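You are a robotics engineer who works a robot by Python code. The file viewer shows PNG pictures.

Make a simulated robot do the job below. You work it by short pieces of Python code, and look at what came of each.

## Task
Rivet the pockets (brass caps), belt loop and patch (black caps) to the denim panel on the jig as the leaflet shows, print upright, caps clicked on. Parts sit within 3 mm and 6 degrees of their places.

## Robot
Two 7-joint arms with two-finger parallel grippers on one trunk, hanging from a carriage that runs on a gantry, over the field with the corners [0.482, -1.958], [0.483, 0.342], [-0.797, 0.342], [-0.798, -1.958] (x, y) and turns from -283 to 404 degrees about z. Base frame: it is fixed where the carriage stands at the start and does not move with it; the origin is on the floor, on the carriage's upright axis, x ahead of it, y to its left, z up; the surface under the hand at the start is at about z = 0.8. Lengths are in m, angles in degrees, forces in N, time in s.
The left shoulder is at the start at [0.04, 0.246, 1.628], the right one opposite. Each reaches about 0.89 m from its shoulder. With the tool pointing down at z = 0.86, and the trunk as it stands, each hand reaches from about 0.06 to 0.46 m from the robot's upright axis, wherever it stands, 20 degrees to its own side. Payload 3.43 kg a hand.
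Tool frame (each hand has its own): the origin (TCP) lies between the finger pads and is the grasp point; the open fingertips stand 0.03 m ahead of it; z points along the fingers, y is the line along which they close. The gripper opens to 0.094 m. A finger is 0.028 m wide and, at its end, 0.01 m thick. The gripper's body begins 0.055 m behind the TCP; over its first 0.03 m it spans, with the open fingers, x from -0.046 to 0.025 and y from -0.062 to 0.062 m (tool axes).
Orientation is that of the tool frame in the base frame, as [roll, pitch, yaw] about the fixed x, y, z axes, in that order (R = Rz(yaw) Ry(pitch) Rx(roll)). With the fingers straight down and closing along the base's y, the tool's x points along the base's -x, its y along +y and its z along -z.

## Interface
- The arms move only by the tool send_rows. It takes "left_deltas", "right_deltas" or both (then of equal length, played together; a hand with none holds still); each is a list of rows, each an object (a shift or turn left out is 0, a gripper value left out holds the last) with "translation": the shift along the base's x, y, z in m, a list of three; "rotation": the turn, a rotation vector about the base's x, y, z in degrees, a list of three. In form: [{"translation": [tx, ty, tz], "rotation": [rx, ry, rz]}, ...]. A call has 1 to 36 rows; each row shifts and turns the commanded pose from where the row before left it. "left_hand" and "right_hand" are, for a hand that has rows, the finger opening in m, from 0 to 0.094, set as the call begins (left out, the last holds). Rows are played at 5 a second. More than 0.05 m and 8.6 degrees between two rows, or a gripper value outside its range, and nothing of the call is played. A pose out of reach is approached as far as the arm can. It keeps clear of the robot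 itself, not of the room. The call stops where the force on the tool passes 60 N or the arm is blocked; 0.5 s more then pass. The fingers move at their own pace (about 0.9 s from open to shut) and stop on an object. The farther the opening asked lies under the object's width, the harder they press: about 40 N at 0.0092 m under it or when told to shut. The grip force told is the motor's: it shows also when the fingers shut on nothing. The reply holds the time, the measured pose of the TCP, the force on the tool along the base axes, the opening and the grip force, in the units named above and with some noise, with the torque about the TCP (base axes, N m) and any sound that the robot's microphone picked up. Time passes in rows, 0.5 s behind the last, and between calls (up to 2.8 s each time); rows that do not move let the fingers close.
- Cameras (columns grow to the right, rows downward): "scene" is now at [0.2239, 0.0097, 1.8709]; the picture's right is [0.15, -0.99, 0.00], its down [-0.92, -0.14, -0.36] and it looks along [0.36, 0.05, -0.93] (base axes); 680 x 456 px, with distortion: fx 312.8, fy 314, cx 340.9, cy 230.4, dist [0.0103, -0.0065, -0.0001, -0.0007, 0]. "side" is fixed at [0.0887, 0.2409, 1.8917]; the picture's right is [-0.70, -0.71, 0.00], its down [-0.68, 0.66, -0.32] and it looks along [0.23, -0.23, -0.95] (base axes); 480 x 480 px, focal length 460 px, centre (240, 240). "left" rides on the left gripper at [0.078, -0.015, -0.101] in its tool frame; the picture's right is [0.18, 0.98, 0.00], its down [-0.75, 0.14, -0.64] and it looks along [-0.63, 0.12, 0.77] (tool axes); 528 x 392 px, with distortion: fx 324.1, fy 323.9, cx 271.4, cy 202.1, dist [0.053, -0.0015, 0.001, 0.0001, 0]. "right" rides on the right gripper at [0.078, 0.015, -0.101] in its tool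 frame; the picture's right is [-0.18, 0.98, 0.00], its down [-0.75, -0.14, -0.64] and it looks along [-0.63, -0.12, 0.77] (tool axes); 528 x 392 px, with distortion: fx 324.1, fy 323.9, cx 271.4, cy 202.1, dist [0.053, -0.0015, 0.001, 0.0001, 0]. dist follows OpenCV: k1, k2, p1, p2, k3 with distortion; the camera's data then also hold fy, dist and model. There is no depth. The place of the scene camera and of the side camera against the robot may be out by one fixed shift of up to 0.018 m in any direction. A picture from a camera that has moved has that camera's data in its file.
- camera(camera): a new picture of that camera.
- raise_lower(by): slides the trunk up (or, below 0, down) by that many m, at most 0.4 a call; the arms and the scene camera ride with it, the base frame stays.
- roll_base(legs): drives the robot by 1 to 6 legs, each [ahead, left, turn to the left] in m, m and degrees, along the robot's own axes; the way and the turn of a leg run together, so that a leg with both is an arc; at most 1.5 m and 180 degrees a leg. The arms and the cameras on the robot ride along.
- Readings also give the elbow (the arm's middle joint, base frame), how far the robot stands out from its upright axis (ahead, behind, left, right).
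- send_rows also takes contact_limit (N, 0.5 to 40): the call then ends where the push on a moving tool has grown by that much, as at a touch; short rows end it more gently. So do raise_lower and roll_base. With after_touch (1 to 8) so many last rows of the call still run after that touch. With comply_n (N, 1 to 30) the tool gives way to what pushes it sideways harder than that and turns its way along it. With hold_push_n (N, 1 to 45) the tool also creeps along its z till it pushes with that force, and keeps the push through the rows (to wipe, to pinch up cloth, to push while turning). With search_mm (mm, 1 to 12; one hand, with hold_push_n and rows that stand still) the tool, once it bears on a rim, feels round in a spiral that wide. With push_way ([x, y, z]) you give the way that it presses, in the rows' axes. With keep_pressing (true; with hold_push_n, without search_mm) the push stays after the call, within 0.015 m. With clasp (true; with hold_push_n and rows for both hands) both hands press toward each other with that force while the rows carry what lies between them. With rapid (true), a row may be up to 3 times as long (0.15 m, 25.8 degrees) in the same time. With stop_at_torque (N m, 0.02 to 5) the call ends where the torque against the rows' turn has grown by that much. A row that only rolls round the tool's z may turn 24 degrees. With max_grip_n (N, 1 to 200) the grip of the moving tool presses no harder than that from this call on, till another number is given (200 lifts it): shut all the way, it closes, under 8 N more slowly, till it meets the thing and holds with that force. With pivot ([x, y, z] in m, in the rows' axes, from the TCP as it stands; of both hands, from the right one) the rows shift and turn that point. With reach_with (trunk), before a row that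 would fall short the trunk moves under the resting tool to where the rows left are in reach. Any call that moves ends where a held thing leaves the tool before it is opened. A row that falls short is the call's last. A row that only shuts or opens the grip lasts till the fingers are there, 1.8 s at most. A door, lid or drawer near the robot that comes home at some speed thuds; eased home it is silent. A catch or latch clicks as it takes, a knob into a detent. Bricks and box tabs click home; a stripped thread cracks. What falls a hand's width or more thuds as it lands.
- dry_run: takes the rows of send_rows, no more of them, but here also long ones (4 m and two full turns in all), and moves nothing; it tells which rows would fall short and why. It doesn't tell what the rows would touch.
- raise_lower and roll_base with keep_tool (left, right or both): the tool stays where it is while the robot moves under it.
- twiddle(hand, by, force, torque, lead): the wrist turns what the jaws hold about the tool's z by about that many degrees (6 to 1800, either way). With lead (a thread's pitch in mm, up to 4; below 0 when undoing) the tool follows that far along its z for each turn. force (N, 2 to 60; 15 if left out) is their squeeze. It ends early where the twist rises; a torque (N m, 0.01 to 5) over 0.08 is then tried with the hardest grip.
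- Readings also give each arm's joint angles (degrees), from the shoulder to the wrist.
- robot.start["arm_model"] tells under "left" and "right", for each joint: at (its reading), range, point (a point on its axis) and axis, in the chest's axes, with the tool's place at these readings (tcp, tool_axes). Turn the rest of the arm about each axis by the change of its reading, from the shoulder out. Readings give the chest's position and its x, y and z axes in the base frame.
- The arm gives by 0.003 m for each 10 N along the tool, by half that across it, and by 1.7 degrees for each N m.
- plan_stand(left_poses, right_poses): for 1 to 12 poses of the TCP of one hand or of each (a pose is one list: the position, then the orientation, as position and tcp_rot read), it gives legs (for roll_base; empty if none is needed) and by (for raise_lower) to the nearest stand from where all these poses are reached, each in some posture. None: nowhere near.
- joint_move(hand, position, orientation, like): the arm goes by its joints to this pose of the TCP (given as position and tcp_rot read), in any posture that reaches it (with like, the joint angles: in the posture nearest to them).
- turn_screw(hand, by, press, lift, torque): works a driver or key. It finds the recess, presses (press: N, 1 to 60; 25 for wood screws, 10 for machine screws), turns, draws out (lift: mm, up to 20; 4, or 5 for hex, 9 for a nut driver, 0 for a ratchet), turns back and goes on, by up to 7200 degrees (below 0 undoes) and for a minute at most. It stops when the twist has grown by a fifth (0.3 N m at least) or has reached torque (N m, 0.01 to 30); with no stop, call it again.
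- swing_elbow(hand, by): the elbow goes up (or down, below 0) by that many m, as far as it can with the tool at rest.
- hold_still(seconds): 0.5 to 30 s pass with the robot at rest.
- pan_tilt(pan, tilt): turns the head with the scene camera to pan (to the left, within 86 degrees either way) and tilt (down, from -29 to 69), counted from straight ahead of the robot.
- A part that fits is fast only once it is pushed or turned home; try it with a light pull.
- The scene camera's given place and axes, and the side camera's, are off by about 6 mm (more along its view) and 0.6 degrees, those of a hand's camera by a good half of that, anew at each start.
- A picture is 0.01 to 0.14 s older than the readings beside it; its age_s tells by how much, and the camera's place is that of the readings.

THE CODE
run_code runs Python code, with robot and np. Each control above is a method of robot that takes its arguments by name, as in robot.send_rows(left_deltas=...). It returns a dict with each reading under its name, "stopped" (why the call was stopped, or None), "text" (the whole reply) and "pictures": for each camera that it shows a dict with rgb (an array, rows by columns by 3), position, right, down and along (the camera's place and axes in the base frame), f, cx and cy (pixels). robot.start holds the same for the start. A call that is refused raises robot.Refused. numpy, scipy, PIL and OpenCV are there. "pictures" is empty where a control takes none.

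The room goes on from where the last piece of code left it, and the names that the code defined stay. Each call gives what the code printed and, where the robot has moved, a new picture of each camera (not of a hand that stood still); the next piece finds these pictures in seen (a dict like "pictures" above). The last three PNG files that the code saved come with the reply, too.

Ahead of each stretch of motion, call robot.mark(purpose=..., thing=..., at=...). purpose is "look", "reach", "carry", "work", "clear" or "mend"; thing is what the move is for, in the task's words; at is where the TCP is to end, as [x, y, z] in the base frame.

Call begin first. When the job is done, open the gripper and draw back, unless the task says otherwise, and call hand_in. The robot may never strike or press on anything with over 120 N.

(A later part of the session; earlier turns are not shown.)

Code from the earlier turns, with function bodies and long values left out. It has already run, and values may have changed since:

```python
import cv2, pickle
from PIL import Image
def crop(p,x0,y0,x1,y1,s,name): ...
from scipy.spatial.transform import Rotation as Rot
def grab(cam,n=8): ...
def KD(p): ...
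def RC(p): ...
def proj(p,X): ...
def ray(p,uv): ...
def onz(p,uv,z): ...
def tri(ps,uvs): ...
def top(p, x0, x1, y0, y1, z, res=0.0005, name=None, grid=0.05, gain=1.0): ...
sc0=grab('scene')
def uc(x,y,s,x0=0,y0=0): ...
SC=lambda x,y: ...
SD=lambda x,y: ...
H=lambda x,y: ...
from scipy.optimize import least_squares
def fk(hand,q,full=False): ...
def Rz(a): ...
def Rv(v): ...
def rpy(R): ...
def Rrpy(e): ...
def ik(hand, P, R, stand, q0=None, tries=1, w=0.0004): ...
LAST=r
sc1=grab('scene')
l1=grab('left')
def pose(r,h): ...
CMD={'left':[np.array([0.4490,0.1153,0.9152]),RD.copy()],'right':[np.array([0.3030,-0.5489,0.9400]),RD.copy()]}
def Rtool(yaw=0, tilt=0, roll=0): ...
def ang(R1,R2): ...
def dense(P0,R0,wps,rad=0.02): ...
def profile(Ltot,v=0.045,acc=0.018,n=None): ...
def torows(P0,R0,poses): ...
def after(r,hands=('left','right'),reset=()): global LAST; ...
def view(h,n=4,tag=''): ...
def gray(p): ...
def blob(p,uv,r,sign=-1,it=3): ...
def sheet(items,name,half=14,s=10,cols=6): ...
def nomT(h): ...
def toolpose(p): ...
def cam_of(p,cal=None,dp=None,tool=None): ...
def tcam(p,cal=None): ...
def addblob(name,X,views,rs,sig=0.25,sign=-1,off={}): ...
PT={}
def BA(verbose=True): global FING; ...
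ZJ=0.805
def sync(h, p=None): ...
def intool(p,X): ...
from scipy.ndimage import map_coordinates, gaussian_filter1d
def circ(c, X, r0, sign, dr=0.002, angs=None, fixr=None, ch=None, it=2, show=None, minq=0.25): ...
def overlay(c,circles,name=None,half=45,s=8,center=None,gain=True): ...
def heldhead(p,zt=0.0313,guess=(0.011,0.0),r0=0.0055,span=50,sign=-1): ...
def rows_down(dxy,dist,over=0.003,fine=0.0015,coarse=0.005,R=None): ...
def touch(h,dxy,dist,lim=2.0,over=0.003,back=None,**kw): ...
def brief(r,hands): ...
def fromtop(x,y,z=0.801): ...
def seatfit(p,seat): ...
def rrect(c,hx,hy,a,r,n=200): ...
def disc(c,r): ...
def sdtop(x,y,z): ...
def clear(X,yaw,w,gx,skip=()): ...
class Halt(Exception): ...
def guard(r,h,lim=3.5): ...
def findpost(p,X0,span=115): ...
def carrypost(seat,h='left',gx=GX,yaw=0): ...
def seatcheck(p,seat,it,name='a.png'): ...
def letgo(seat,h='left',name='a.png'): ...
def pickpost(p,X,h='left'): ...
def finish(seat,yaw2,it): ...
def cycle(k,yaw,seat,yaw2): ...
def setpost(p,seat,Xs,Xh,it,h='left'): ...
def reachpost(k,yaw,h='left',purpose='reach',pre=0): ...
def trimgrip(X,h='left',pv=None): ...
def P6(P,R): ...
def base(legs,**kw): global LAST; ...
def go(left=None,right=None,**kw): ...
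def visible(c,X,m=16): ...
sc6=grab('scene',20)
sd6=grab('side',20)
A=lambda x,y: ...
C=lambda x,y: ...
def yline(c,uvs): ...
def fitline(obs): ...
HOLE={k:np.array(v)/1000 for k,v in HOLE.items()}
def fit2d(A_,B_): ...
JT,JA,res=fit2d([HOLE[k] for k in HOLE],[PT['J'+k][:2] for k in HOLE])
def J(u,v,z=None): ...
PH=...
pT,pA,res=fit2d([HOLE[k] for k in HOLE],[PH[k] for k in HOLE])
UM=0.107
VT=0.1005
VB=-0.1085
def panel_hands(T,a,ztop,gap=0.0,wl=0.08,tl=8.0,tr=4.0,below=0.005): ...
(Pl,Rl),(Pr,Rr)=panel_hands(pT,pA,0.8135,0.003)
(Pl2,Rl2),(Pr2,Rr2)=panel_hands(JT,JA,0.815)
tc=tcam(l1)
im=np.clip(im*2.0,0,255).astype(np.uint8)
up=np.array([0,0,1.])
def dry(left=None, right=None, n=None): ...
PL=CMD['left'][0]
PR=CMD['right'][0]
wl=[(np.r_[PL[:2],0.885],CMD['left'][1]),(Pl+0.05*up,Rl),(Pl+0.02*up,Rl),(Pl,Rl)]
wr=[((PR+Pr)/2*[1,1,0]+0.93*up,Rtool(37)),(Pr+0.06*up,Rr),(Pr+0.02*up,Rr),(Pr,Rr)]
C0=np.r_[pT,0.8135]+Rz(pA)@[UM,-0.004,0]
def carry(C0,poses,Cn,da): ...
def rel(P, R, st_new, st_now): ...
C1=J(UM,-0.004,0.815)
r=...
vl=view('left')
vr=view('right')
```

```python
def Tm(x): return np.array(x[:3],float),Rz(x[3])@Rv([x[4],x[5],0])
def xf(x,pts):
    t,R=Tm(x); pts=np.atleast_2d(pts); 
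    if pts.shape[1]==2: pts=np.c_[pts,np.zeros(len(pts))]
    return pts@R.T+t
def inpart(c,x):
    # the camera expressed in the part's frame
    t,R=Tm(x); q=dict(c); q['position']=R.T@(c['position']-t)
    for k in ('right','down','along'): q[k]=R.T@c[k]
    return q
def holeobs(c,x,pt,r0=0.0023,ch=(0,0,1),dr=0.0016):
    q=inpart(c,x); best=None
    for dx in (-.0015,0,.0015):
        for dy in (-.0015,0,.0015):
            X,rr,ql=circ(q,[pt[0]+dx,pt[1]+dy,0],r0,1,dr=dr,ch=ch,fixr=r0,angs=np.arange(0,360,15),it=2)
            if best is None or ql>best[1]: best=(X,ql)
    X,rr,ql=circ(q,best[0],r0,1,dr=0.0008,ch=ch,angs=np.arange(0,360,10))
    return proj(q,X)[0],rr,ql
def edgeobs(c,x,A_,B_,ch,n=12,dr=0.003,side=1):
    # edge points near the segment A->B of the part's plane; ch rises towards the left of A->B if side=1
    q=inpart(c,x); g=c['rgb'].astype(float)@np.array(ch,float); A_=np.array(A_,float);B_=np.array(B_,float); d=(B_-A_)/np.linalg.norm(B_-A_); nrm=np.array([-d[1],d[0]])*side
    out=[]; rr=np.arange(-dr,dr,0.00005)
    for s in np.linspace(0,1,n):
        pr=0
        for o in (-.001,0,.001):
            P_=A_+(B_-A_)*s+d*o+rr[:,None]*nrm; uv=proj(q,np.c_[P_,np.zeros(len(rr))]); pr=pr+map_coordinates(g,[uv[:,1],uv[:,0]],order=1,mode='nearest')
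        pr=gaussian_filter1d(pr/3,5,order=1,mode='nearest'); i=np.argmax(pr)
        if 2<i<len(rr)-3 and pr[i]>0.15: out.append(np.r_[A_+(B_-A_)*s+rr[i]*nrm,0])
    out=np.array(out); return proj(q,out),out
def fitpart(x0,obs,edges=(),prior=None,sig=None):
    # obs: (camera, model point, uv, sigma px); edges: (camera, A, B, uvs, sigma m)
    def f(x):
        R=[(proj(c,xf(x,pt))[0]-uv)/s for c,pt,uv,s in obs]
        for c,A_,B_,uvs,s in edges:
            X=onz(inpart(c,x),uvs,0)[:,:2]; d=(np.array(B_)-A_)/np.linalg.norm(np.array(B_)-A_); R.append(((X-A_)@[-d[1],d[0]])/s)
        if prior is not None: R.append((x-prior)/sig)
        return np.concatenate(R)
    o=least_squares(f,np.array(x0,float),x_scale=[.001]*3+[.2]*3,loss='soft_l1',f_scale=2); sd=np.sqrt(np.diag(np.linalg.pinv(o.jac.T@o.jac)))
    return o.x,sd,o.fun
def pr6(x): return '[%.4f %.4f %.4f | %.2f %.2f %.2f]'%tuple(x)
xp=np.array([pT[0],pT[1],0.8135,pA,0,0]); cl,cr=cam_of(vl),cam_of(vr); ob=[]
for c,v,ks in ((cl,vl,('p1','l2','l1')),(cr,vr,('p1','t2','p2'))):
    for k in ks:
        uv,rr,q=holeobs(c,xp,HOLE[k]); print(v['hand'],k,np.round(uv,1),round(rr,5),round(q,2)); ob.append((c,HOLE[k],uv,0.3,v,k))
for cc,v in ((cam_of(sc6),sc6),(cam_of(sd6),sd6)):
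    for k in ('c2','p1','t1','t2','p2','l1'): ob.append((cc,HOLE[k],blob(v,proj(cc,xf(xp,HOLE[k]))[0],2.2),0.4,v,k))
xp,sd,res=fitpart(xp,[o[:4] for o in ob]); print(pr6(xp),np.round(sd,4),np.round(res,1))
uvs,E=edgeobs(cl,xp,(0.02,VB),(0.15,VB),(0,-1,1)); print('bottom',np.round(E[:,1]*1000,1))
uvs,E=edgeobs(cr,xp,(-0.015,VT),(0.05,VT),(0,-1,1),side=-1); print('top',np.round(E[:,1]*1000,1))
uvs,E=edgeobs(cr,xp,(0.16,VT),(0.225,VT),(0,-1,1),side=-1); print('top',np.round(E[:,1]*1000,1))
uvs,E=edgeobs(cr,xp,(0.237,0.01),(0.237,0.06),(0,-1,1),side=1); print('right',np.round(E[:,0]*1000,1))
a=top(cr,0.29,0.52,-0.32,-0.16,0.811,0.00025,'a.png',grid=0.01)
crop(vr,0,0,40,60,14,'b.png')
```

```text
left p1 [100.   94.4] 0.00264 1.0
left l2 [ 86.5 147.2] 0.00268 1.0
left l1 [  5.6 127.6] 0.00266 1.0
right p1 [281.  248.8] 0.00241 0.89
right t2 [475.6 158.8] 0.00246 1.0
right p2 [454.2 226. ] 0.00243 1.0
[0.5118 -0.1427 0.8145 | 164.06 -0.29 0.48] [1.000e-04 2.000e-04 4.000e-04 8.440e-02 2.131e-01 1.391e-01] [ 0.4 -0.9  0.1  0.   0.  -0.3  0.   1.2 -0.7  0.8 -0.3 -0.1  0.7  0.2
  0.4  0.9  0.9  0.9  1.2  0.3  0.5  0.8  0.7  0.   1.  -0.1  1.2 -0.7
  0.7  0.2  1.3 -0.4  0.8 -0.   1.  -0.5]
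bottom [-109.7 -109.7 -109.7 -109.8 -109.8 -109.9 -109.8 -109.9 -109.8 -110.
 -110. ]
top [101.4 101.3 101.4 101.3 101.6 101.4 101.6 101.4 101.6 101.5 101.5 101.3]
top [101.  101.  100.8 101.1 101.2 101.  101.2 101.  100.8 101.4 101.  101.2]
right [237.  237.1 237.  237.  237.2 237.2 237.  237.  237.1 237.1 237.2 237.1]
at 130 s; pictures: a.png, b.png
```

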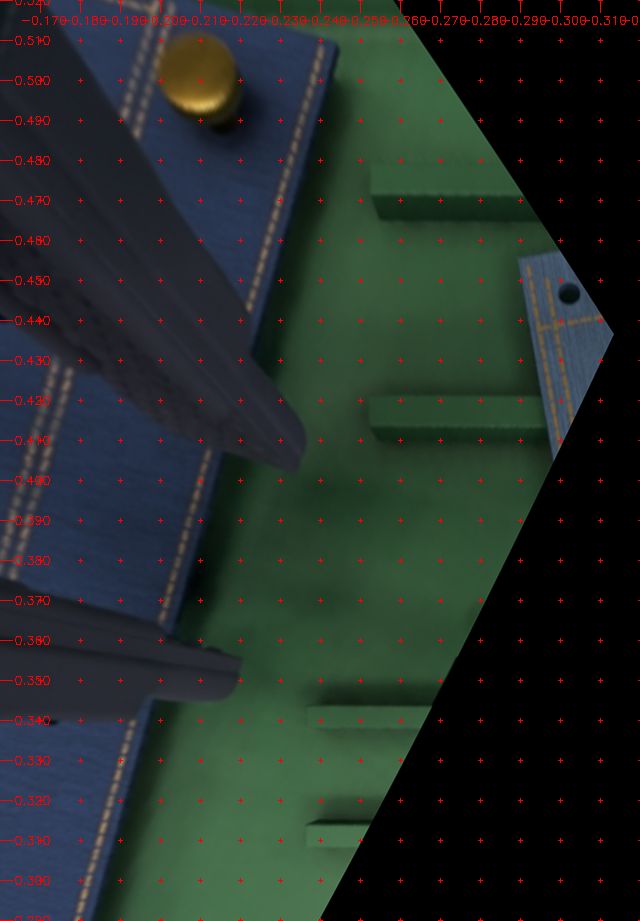

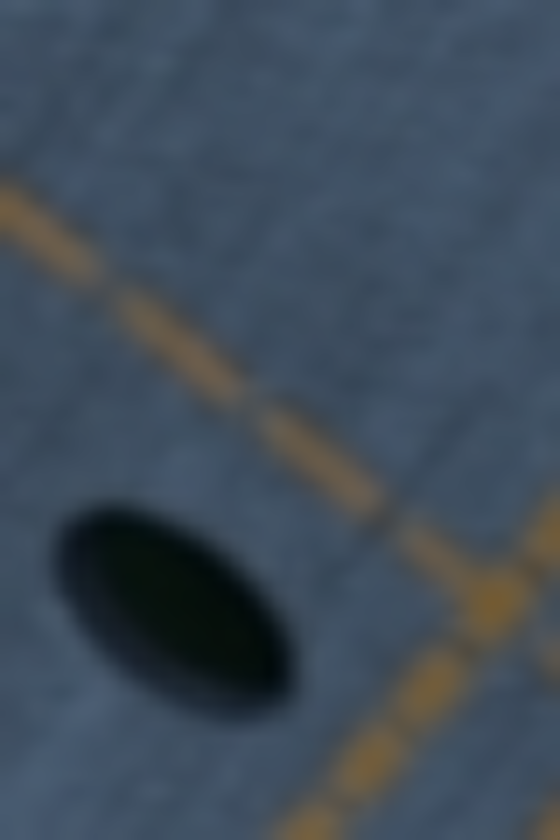

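```python
VT=0.100; VB=-0.110
(Pl,Rl),(Pr,Rr)=panel_hands(xp[:2],xp[3],0.8137,0.0028)
print(Pl-CMD['left'][0],Pr-CMD['right'][0])
PL=CMD['left'][0]; PR=CMD['right'][0]
r=go(left=[(Pl+0.012*up,Rl),(Pl,Rl)],right=[(Pr+0.012*up,Rr),(Pr,Rr)],v=0.005,acc=0.005,rad=0.004,contact_limit=3.0); guard(r,'left'); guard(r,'right')
vl=view('left'); sync('left',vl); vr=view('right'); sync('right',vr)
def holesfit(views,x0,sets,prior=None,sig=None,verbose=True,r0=0.0025):
    ob=[]
    for v,ks in zip(views,sets):
        c=cam_of(v)
        for k in ks:
            try: uv,rr,q=holeobs(c,x0,HOLE[k],r0=r0)
            except Exception as e: continue
            if verbose: print(v['hand'],k,np.round(uv,1),round(rr,5),round(q,2))
            if q>0.75 and abs(rr-0.00255)<0.0003: ob.append((c,HOLE[k],uv,0.3))
    return ob
cl,cr=cam_of(vl),cam_of(vr)
ob=holesfit([vl,vr],xp,[('p1','l2'),('p1','t2','p2')])
x1,sd,res=fitpart(xp,ob,prior=xp,sig=np.array([.002,.002,.002,.3,.2,.2])); print(pr6(x1),np.round(res,1))
t_,R_=Tm(x1)
print('left tip',np.round(R_.T@(cl['P']+cl['R']@[0,0.04,0.03]-t_),4),'right tips',[np.round(R_.T@(cr['P']+cr['R']@[-0.0138,s*0.021,0.03]-t_),4) for s in (-1,1)])
```

```text
[-0.00114557  0.00212296 -0.02169635] [-0.00016694 -0.0016908  -0.02282877]
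left t 131.6 pos [0.4296, -0.0396, 0.8453] rot [-172.0, 0.0, 164.0] F [-0.7, 0.6, -0.2] T [0.01, 0.02, 0.01] w 0.08 g 0.1 q [  60   43 -108   85  -46  -11  112]
right t 131.6 pos [0.3751, -0.2295, 0.8357] rot [180.0, 3.9, -105.8] F [-0.5, 1.2, 0.3] T [0.03, 0.01, 0.01] w 0.0403 g 0.0 q [ 50   1 -99  68 -60 -32  76]
left p1 [ 72.2 112.2] 0.00267 1.0
left l2 [ 61.  167.4] 0.00271 1.0
right p1 [278.5 283.7] 0.00255 0.58
right t2 [496.2 196.7] 0.00254 1.0
right p2 [470.2 262.8] 0.00254 0.53
[0.5114 -0.1428 0.8143 | 164.13 -0.29 0.47] [ 0.1 -0.2 -0.1  0.1 -0.1  0.1 -0.2 -0.1 -0.1  0.2 -0.  -0.1]
left tip [ 0.1071 -0.1127 -0.0048] right tips [array([ 0.0867,  0.1043, -0.0058]), array([ 0.1287,  0.1044, -0.0055])]
at 132 s; pictures: scene, right, left, side
```

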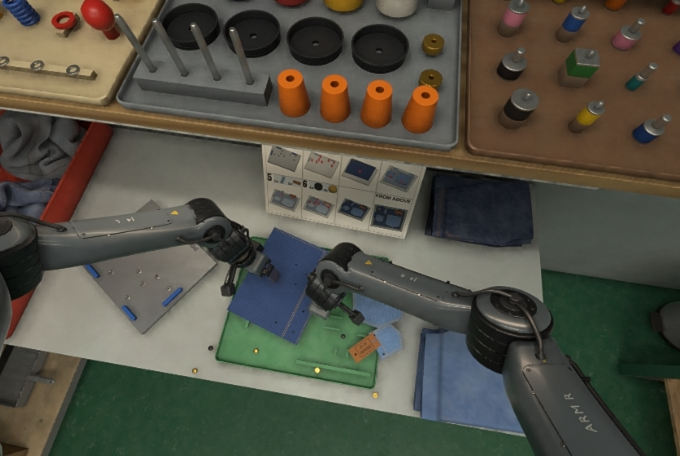

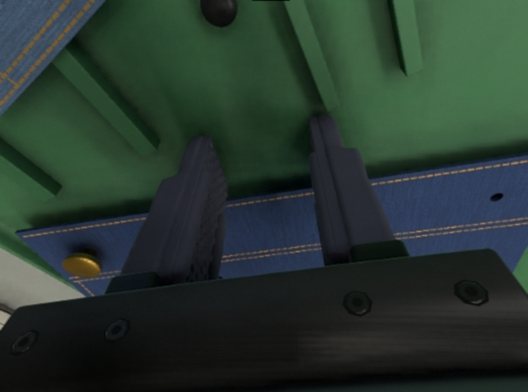

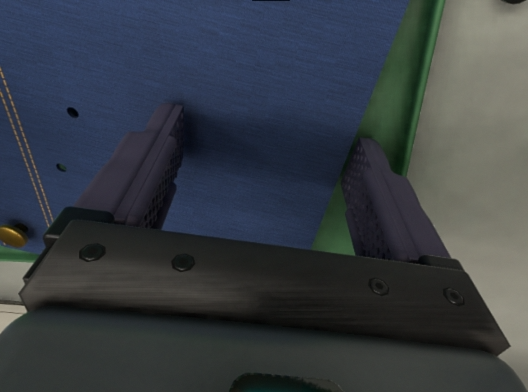

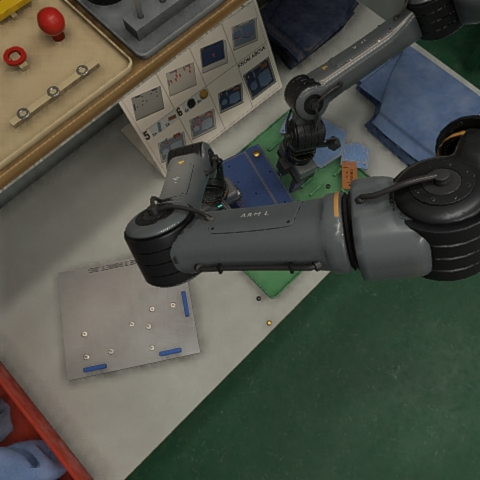

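```python
def clasp(rows,mid,F=7.0,**kw):
    global LAST
    piv=[float(x) for x in np.array(mid)-CMD['right'][0]]
    r=robot.send_rows(left_deltas=rows,right_deltas=rows,clasp=True,hold_push_n=F,pivot=piv,**kw); LAST=r
    for h in ('left','right'): CMD[h]=list(pose(r,h))
    brief(r,['left','right']); return r
Z={'translation':[0,0,0],'rotation':[0,0,0]}
C0=xf(x1,[UM,-0.005])[0]
robot.mark(purpose="work",thing="denim panel (clasp between both hands)",at=list(map(float,CMD['right'][0])))
r=clasp([Z]*6,C0)
print(r['text'])
vl=view('left'); sync('left',vl); vr=view('right'); sync('right',vr)
```

```text
left t 132.9 pos [0.4294, -0.0436, 0.8449] rot [-172.6, -0.1, 164.2] F [1.8, 7.2, 0.1] T [0.23, -0.11, 0.05] w 0.0808 g 3.7 q [  60   42 -108   85  -47  -12  113]
right t 132.9 pos [0.3779, -0.2246, 0.8374] rot [179.9, 3.3, -105.7] F [-3.2, -8.9, 3.6] T [-0.16, 0.08, 0.01] w 0.0403 g 0.1 q [ 50   0 -99  66 -61 -32  76]
time_s: 132.9
left_position: [0.4294, -0.0436, 0.8449]
left_tcp_rot: [-172.6, -0.1, 164.2]
left_wrist_force: [1.8, 7.2, 0.1]
left_mean force: [1.38, 4.55, 0.29]
left_wrist_torque: [0.23, -0.11, 0.05]
left_gripper_width: 0.0808
left_grasp_force: 3.7
left_joint angles: [60.1, 42.2, -107.6, 85.0, -46.9, -11.8, 113.1]
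left_elbow: [0.3001, 0.1589, 1.2908]
right_position: [0.3779, -0.2246, 0.8374]
right_tcp_rot: [179.9, 3.3, -105.7]
right_wrist_force: [-3.2, -8.9, 3.6]
right_mean force: [-1.71, -4.6, 1.43]
right_wrist_torque: [-0.16, 0.08, 0.01]
right_gripper_width: 0.0403
right_grasp_force: 0.1
right_joint angles: [49.9, -0.2, -98.6, 66.4, -60.7, -32.2, 75.7]
right_elbow: [0.3264, -0.5016, 1.2118]
left joints allow a turn about the tool's z of: [300.0, -70.0]
right joints allow a turn about the tool's z of: [220.0, -280.0]
trunk travel left (down, up): [-0.585, 0.196]
robot x, y, heading: [0.03, -0.2892, 0.0]
stands out: [0.48, 0.094, 0.531, 0.305]
chest position: [0.0285, -0.2901, 1.4331]
chest axes: [[1.0, 0.0, 0.0001], [0.0, 1.0, -0.0001], [-0.0001, 0.0001, 1.0]]
head pan, tilt: [8.7, 68.8]
at 133 s; pictures: scene, right, left, side
```

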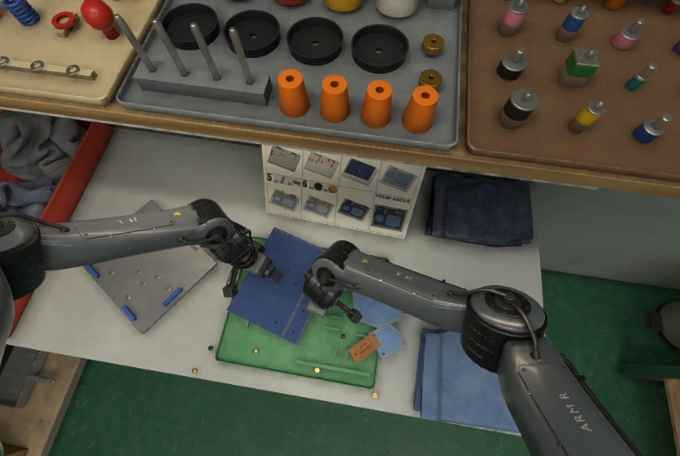

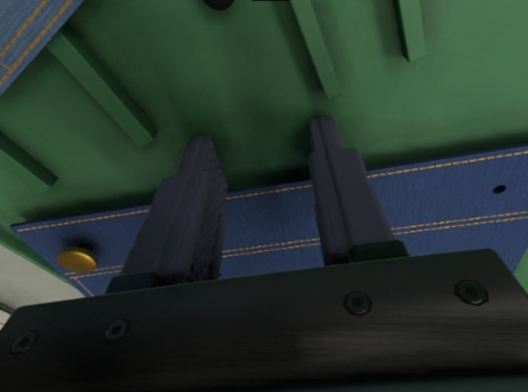

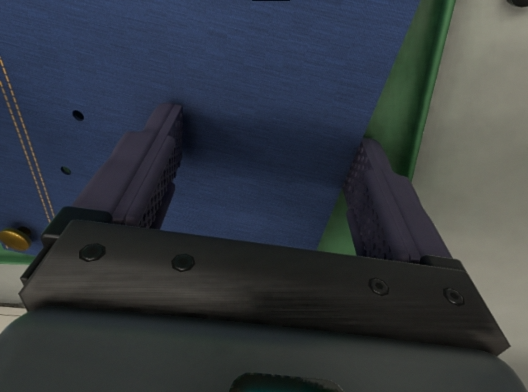

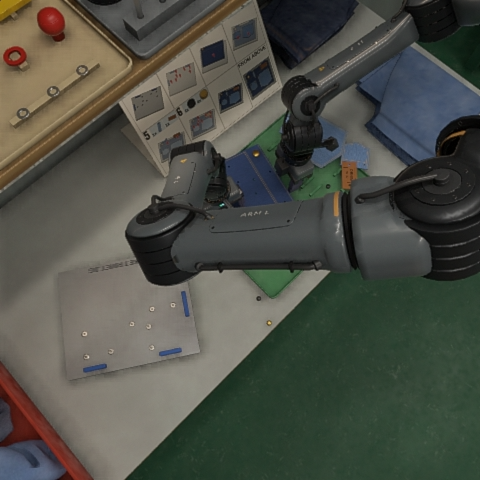

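```python
def crows(P0,wps,v=0.03,acc=0.008,rad=0.02,post=0):
    at,L=dense(np.array(P0,float),np.eye(3),wps,rad); fr=profile(L,v,acc)
    return torows(np.array(P0,float),np.eye(3),[at(f*L) for f in fr])+[Z]*post
def intoolpose(v,x):
    c=cam_of(v); t,R=Tm(x); return c['R'].T@(t-c['P']),c['R'].T@R
def fromtool(v,tr):
    c=cam_of(v); t=c['P']+c['R']@tr[0]; R=c['R']@tr[1]; a=np.degrees(np.arctan2(R[1,0],R[0,0])); e=np.degrees(Rot.from_matrix(Rz(-a)@R).as_rotvec())
    return np.r_[t,a,e[0],e[1]]
def panelfit(vl,vr,x0,verbose=True,sig=(.003,.003,.002,1,1.5,1.0)):
    cl,cr=cam_of(vl),cam_of(vr)
    ob=holesfit([vl,vr],x0,[('p1','l2'),('t2',)],verbose=False)
    x,sd,res=fitpart(x0,ob,prior=x0,sig=np.array(sig)); ed=[]
    for c,A_,B_,ch,side in ((cl,(0.04,VB),(0.075,VB),(-1,0,1),1),(cl,(0.13,VB),(0.16,VB),(-1,0,1),1),(cr,(0.237,0.045),(0.237,0.055),(-1,0,1),1)):
        try:
            uvs,E=edgeobs(c,x,A_,B_,ch,side=side,n=5); ed.append((c,np.array(A_),np.array(B_),uvs,0.0003))
        except Exception as e: pass
    x,sd,res=fitpart(x,ob,ed,prior=x0,sig=np.array(sig))
    if verbose: print(pr6(x),'sd',np.round(sd*[1e3,1e3,1e3,1,1,1],2),len(ob),len(ed),'res',np.round(res,1))
    return x
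xa=panelfit(vl,vr,x1); TL=intoolpose(vl,xa); TR=intoolpose(vr,xa); vl0,vr0=vl,vr
C0=xf(xa,[UM,-0.005])[0]
robot.mark(purpose="carry",thing="denim panel to the jig",at=[0.3046,0.3537,0.839])
r=clasp(crows(C0,[(C0+0.03*up,None)],v=0.012,acc=0.004,post=1),C0)
vl=view('left'); sync('left',vl); vr=view('right'); sync('right',vr)
print(pr6(fromtool(vl,TL)),pr6(fromtool(vr,TR)))
xb=panelfit(vl,vr,(fromtool(vl,TL)+fromtool(vr,TR))/2)
```

```text
[0.5124 -0.1431 0.8152 | 164.00 -0.33 0.60] sd [0.13 0.26 0.42 0.12 0.28 0.25] 3 3 res [ 1.4 -0.3 -1.   0.5 -0.7 -0.5 -0.2  0.1  0.1 -0.5  0.   0.  -0.1  0.1
  0.1  2.8  0.3 -0.1  0.5 -0.1 -0.   0.1]
left t 134.6 pos [0.4296, -0.044, 0.8735] rot [-172.7, -0.1, 164.4] F [2.8, 6.8, -0.4] T [0.18, -0.07, -0.02] w 0.0808 g 3.2 q [  62   45 -106   90  -51  -13  115]
right t 134.6 pos [0.3762, -0.2238, 0.8672] rot [179.9, 3.4, -105.8] F [-2.4, -6.3, 0.0] T [-0.17, 0.1, -0.01] w 0.0403 g 0.1 q [ 52   1 -96  72 -66 -34  80]
[0.5129 -0.1431 0.8446 | 164.17 -0.39 0.61] [0.5119 -0.1436 0.8455 | 163.93 -0.40 0.65]
[0.5121 -0.1430 0.8439 | 164.10 0.04 0.06] sd [0.16 0.29 0.37 0.12 0.37 0.2 ] 2 3 res [ 0.  -0.  -0.1  0.   0.4  0.  -0.2 -0.1 -0.1 -0.   0.1  0.   0.1 -0.1
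 -0.1  0.1 -0.6  0.   0.3 -0.6]
at 135 s; pictures: scene, right, left, side
```

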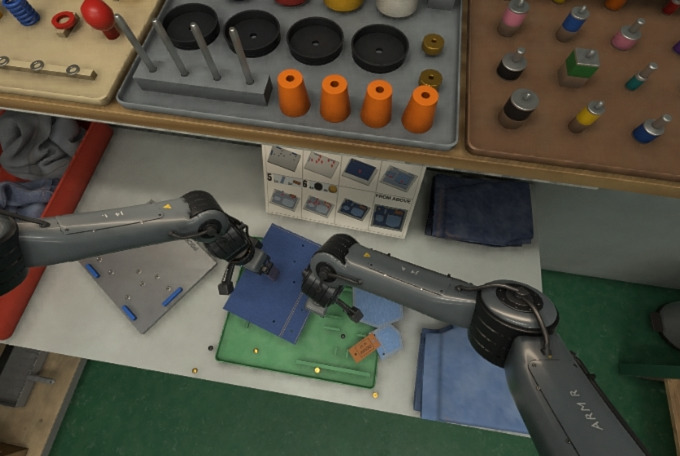

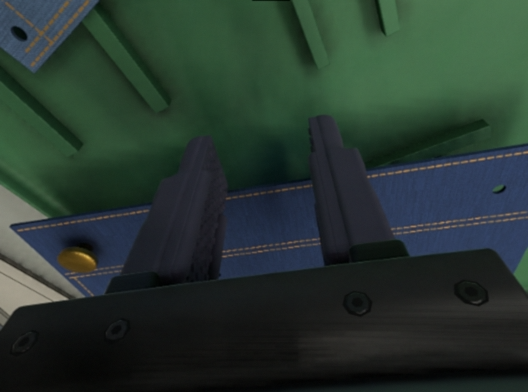

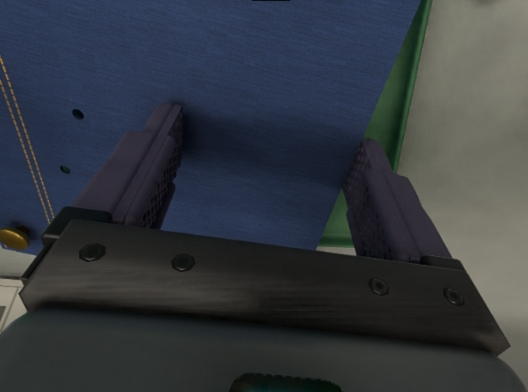

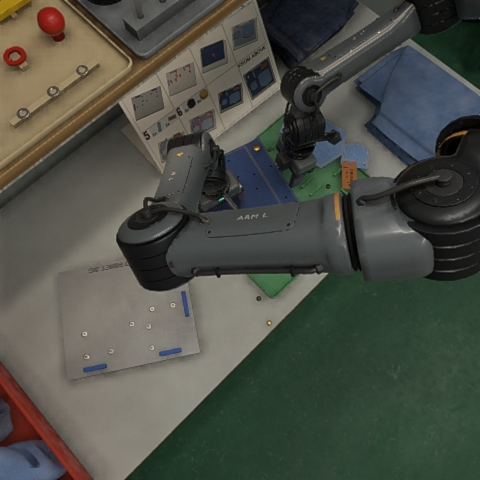

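```python
STN=(0.0,0.33,-18)
C0=xf(xb,[UM,-0.005])[0]; C1=J(UM,-0.005,0.852)
Cn,B=rel(C1,np.eye(3),STN,(0.03,-0.2892,0)); da=(JA-xb[3])-STN[2]; print(Cn,da)
rows=crows(C0,[(Cn,Rz(da))],v=0.028,acc=0.007,post=1); print(len(rows))
def drycarry(rows,C0):
    L=[];R_=[]; C=np.array(C0); M=np.eye(3)
    for w in rows:
        C=C+w['translation']; M=Rv(w['rotation'])@M
        L.append((C+M@(CMD['left'][0]-C0),M@CMD['left'][1])); R_.append((C+M@(CMD['right'][0]-C0),M@CMD['right'][1]))
    d=dry(L,R_)
    if 'every row is in reach' not in d or 'short' in d: raise Halt(d)
drycarry(rows,C0)
TL=intoolpose(vl,xb); TR=intoolpose(vr,xb)
r=clasp(rows,C0); print(r['left_elbow'],r['right_elbow'])
vl=view('left'); sync('left',vl); vr=view('right'); sync('right',vr)
print(pr6(fromtool(vl,TL)),pr6(fromtool(vr,TR)))
xb=panelfit(vl,vr,(fromtool(vl,TL)+fromtool(vr,TR))/2)
```

```text
[ 0.4294705  -0.20299663  0.852     ] -88.66765093772776
23
left t 139.7 pos [0.4953, -0.2163, 0.8843] rot [-172.7, -0.2, 75.5] F [6.7, -0.6, -0.3] T [-0.06, -0.21, -0.02] w 0.0808 g 3.6 q [  73    5 -120   62  -59    4   47]
right t 139.7 pos [0.3135, -0.166, 0.8761] rot [-179.9, 3.4, 165.5] F [-7.0, 0.9, 0.1] T [0.03, 0.17, -0.18] w 0.0405 g 0.9 q [ 31  -8 -74  67 -77 -66 162]
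[0.388, -0.039, 1.317] [0.2476, -0.4566, 1.1552]
[0.3972 -0.3007 0.8542 | 75.21 0.12 -0.03] [0.3967 -0.2999 0.8526 | 75.36 -0.04 0.26]
[0.3966 -0.3000 0.8568 | 74.85 -0.74 1.85] sd [0.34 0.31 0.8  0.16 0.4  0.4 ] 2 3 res [-0.7 -2.7 -3.7  1.2  0.6  0.4 -0.4  0.3 -0.3 -0.2 -0.2 -0.3 -0.5  1.3
 -0.1  0.1  1.7 -0.4 -0.5  1.7]
at 140 s; pictures: scene, right, left, side
```

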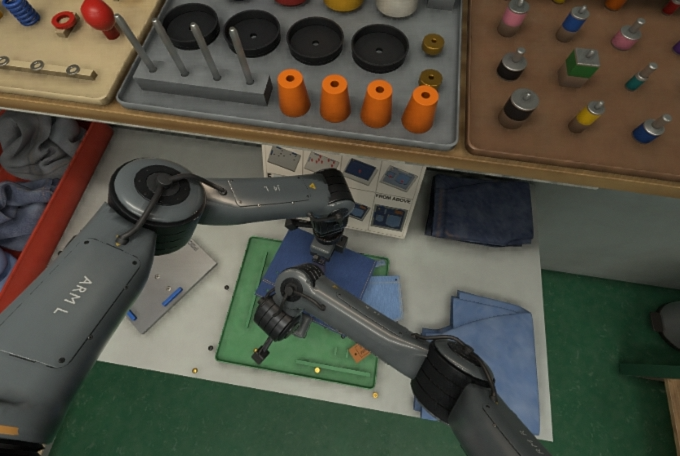

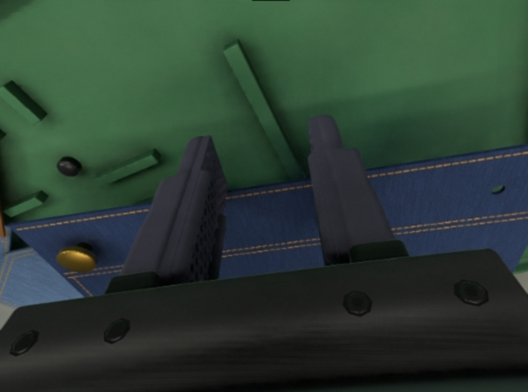

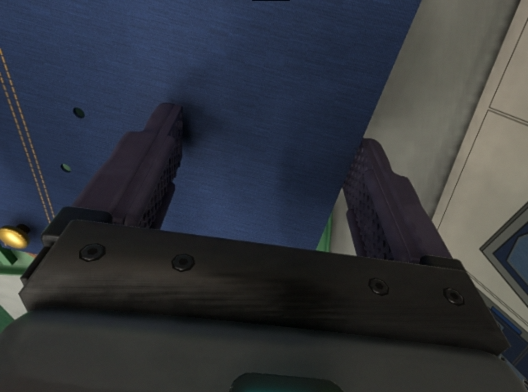

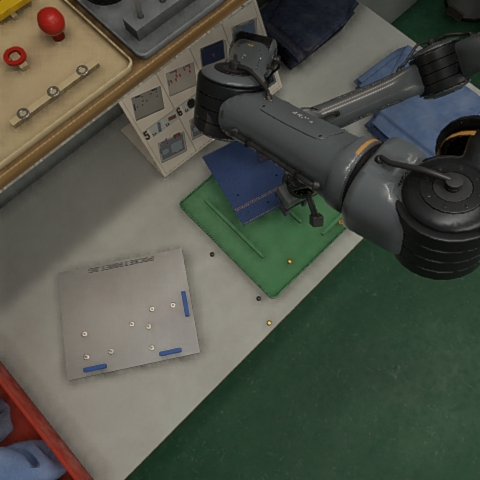

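```python
STN=(-0.035,0.33,-18)
xb=(fromtool(vl,TL)+fromtool(vr,TR))/2; C0=xf(xb,[UM,-0.005])[0]
Cn,B=rel(J(UM,-0.005,0.815),np.eye(3),STN,(0.03,-0.2892,0)); print(C0,Cn)
drycarry(crows(C0,[(Cn+0.02*up,Rz(JA-xb[3]+18)),(Cn,None)]),C0)
def arcleg(frm,to):
    th=to[2]-frm[2]; d=Rz(-frm[2])[:2,:2]@(np.array(to[:2])-frm[:2])
    k=1 if abs(th)<1e-6 else np.sin(np.radians(th/2))/np.radians(th/2)
    a=Rz(-th/2)[:2,:2]@d/k; return [float(a[0]),float(a[1]),float(th)]
leg=arcleg(np.array(LAST['robot x, y, heading']),STN); print(leg)
r=base([leg]); print(r['left_elbow'],r['right_elbow'])
vl=view('left',6); sync('left',vl); vr=view('right',6); sync('right',vr)
print(pr6(fromtool(vl,TL)),pr6(fromtool(vr,TR)),'target',JT,JA)
crop(vl,0,0,528,300,2.4,'a.png'); crop(vr,0,0,528,300,2.4,'b.png')
```

```text
[ 0.42896247 -0.19810218  0.85320487] [ 0.46275747 -0.19218103  0.815     ]
[-0.16172822352419727, 0.6038887110887603, -18.0]
left t 159.9 pos [0.4284, 0.2583, 0.8843] rot [-172.7, -0.3, 57.4] F [6.8, -4.0, -0.6] T [-0.1, -0.19, 0.01] w 0.0808 g 3.3 q [  73    5 -120   62  -60    4   47]
right t 159.9 pos [0.2681, 0.3614, 0.8758] rot [-179.9, 3.4, 147.3] F [-6.0, 2.9, -0.6] T [0.09, 0.19, -0.15] w 0.0405 g 0.7 q [ 31  -8 -74  67 -77 -66 162]
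[-0.0357, 0.3344, -18.3] [-0.0388, 0.3321, 1.433]
[0.3806, 0.4582, 1.3178] [0.1161, 0.1057, 1.1536]
[0.3084 0.2081 0.8534 | 57.13 0.11 -0.12] [0.3070 0.2082 0.8528 | 57.23 -0.01 0.28] target [0.34474079 0.20106131] 57.42895489892657
at 160 s; pictures: scene, right, left, side, a.png, b.png
```

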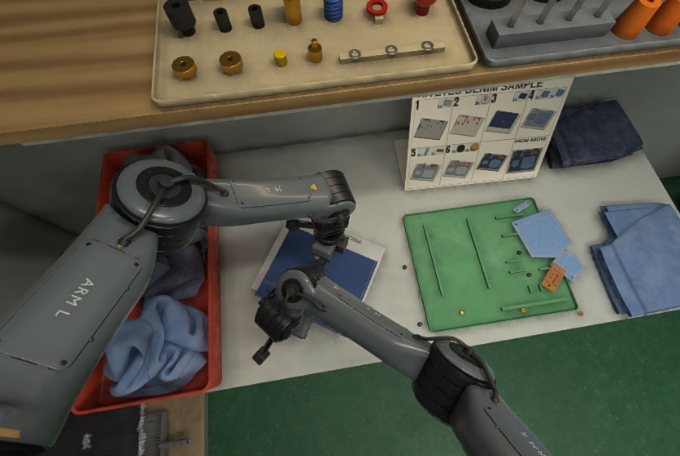

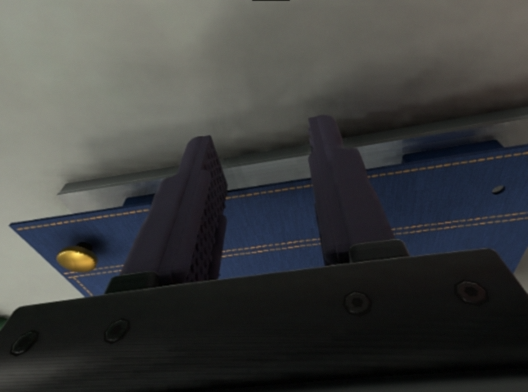

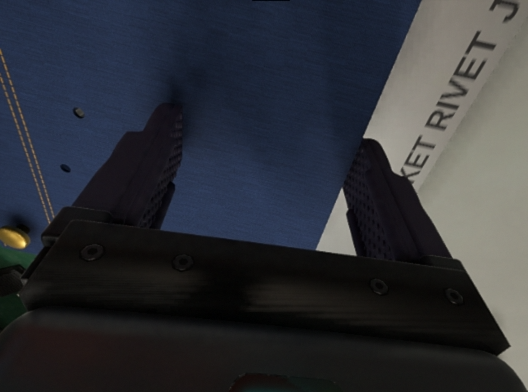

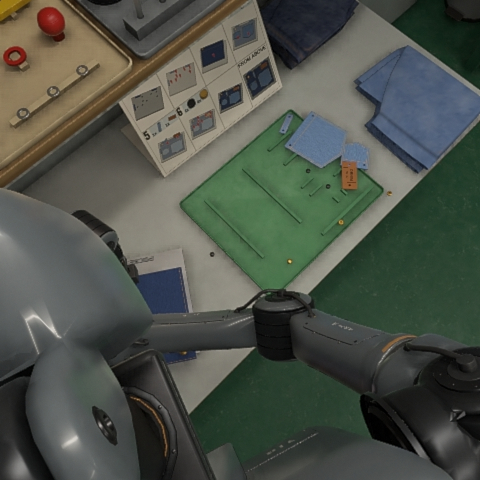

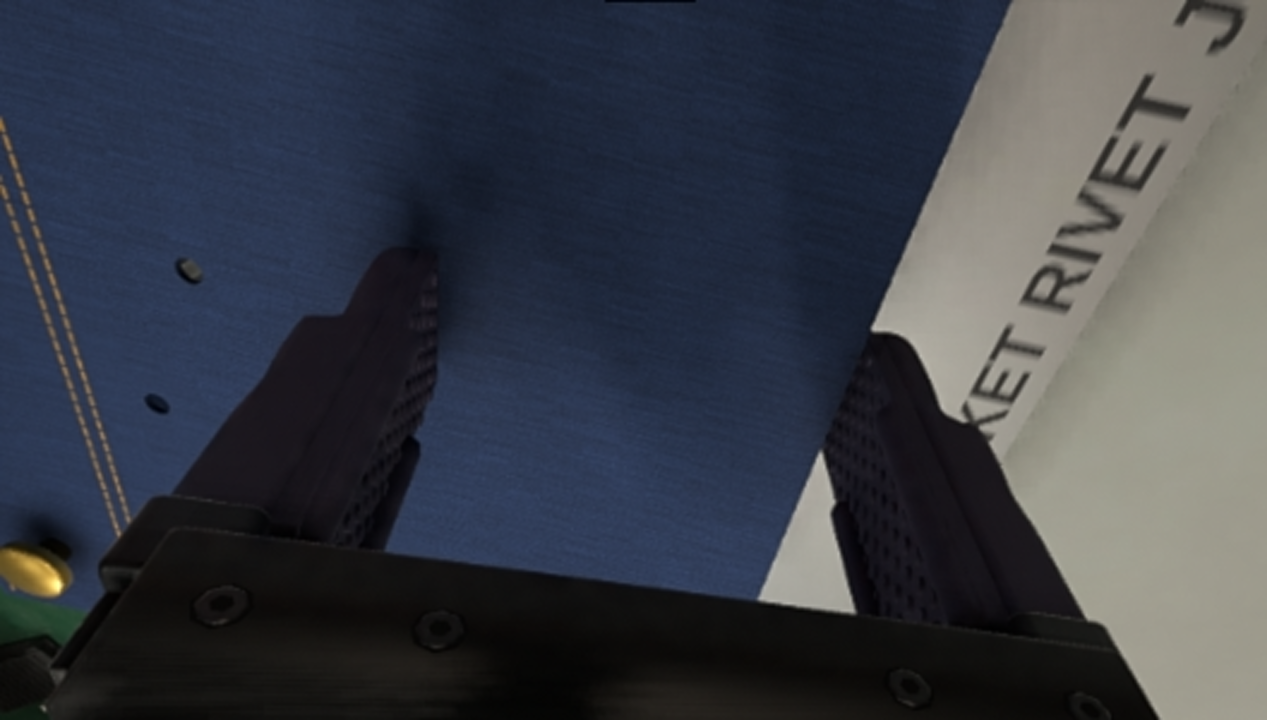

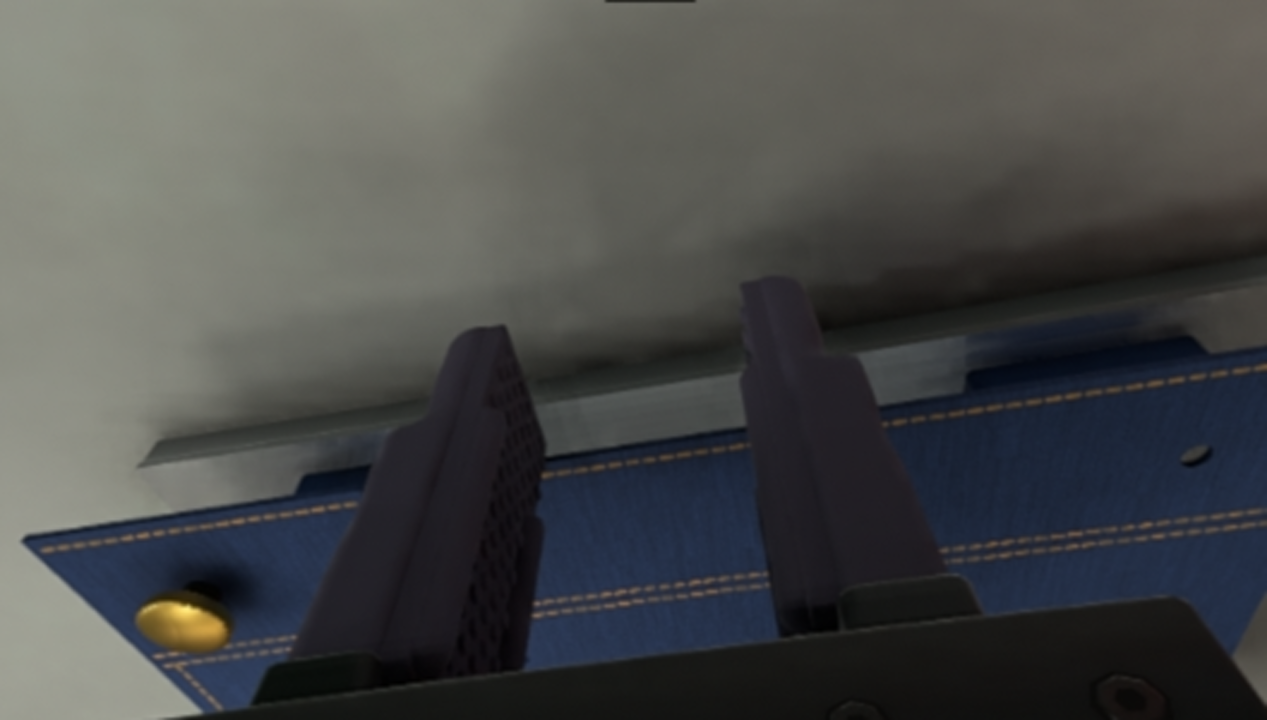

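```python
xb=(fromtool(vl,TL)+fromtool(vr,TR))/2; C0=xf(xb,[UM,-0.005])[0]; vlA,vrA=vl,vr
Cn=J(UM,-0.005,0.835); da=JA-xb[3]
rows=crows(C0,[(Cn,Rz(da))],v=0.012,acc=0.004,post=2); drycarry(rows,C0)
r=clasp(rows,C0); print(r['left_elbow'])
vl=view('left',8); sync('left',vl); vr=view('right',8); sync('right',vr)
print(pr6(fromtool(vl,TL)),pr6(fromtool(vr,TR)),'target',JT,JA)
def bright(p,g=1.8): q=dict(p); q['rgb']=np.clip(255*(p['rgb']/255.)**0.75*g/1.3,0,255).astype(np.uint8); return q
crop(bright(vr),0,110,270,300,4.6,'a.png'); crop(bright(vr),258,90,528,280,4.6,'b.png')
```

```text
left t 162.0 pos [0.463, 0.2518, 0.8675] rot [-172.6, -0.2, 57.5] F [6.2, -2.9, -1.2] T [-0.1, -0.22, 0.0] w 0.0807 g 3.4 q [  70   -1 -123   45  -58   11   39]
right t 162.0 pos [0.3052, 0.3543, 0.8589] rot [-179.9, 3.4, 147.5] F [-6.0, 2.9, -0.8] T [0.07, 0.11, -0.16] w 0.0405 g 0.0 q [ 35 -10 -75  59 -68 -60 152]
[0.3627, 0.4254, 1.2986]
[0.3445 0.2017 0.8359 | 57.17 0.17 -0.05] [0.3441 0.2016 0.8359 | 57.37 -0.04 0.19] target [0.34474079 0.20106131] 57.42895489892657
at 162 s; pictures: scene, right, left, side, a.png, b.png
```

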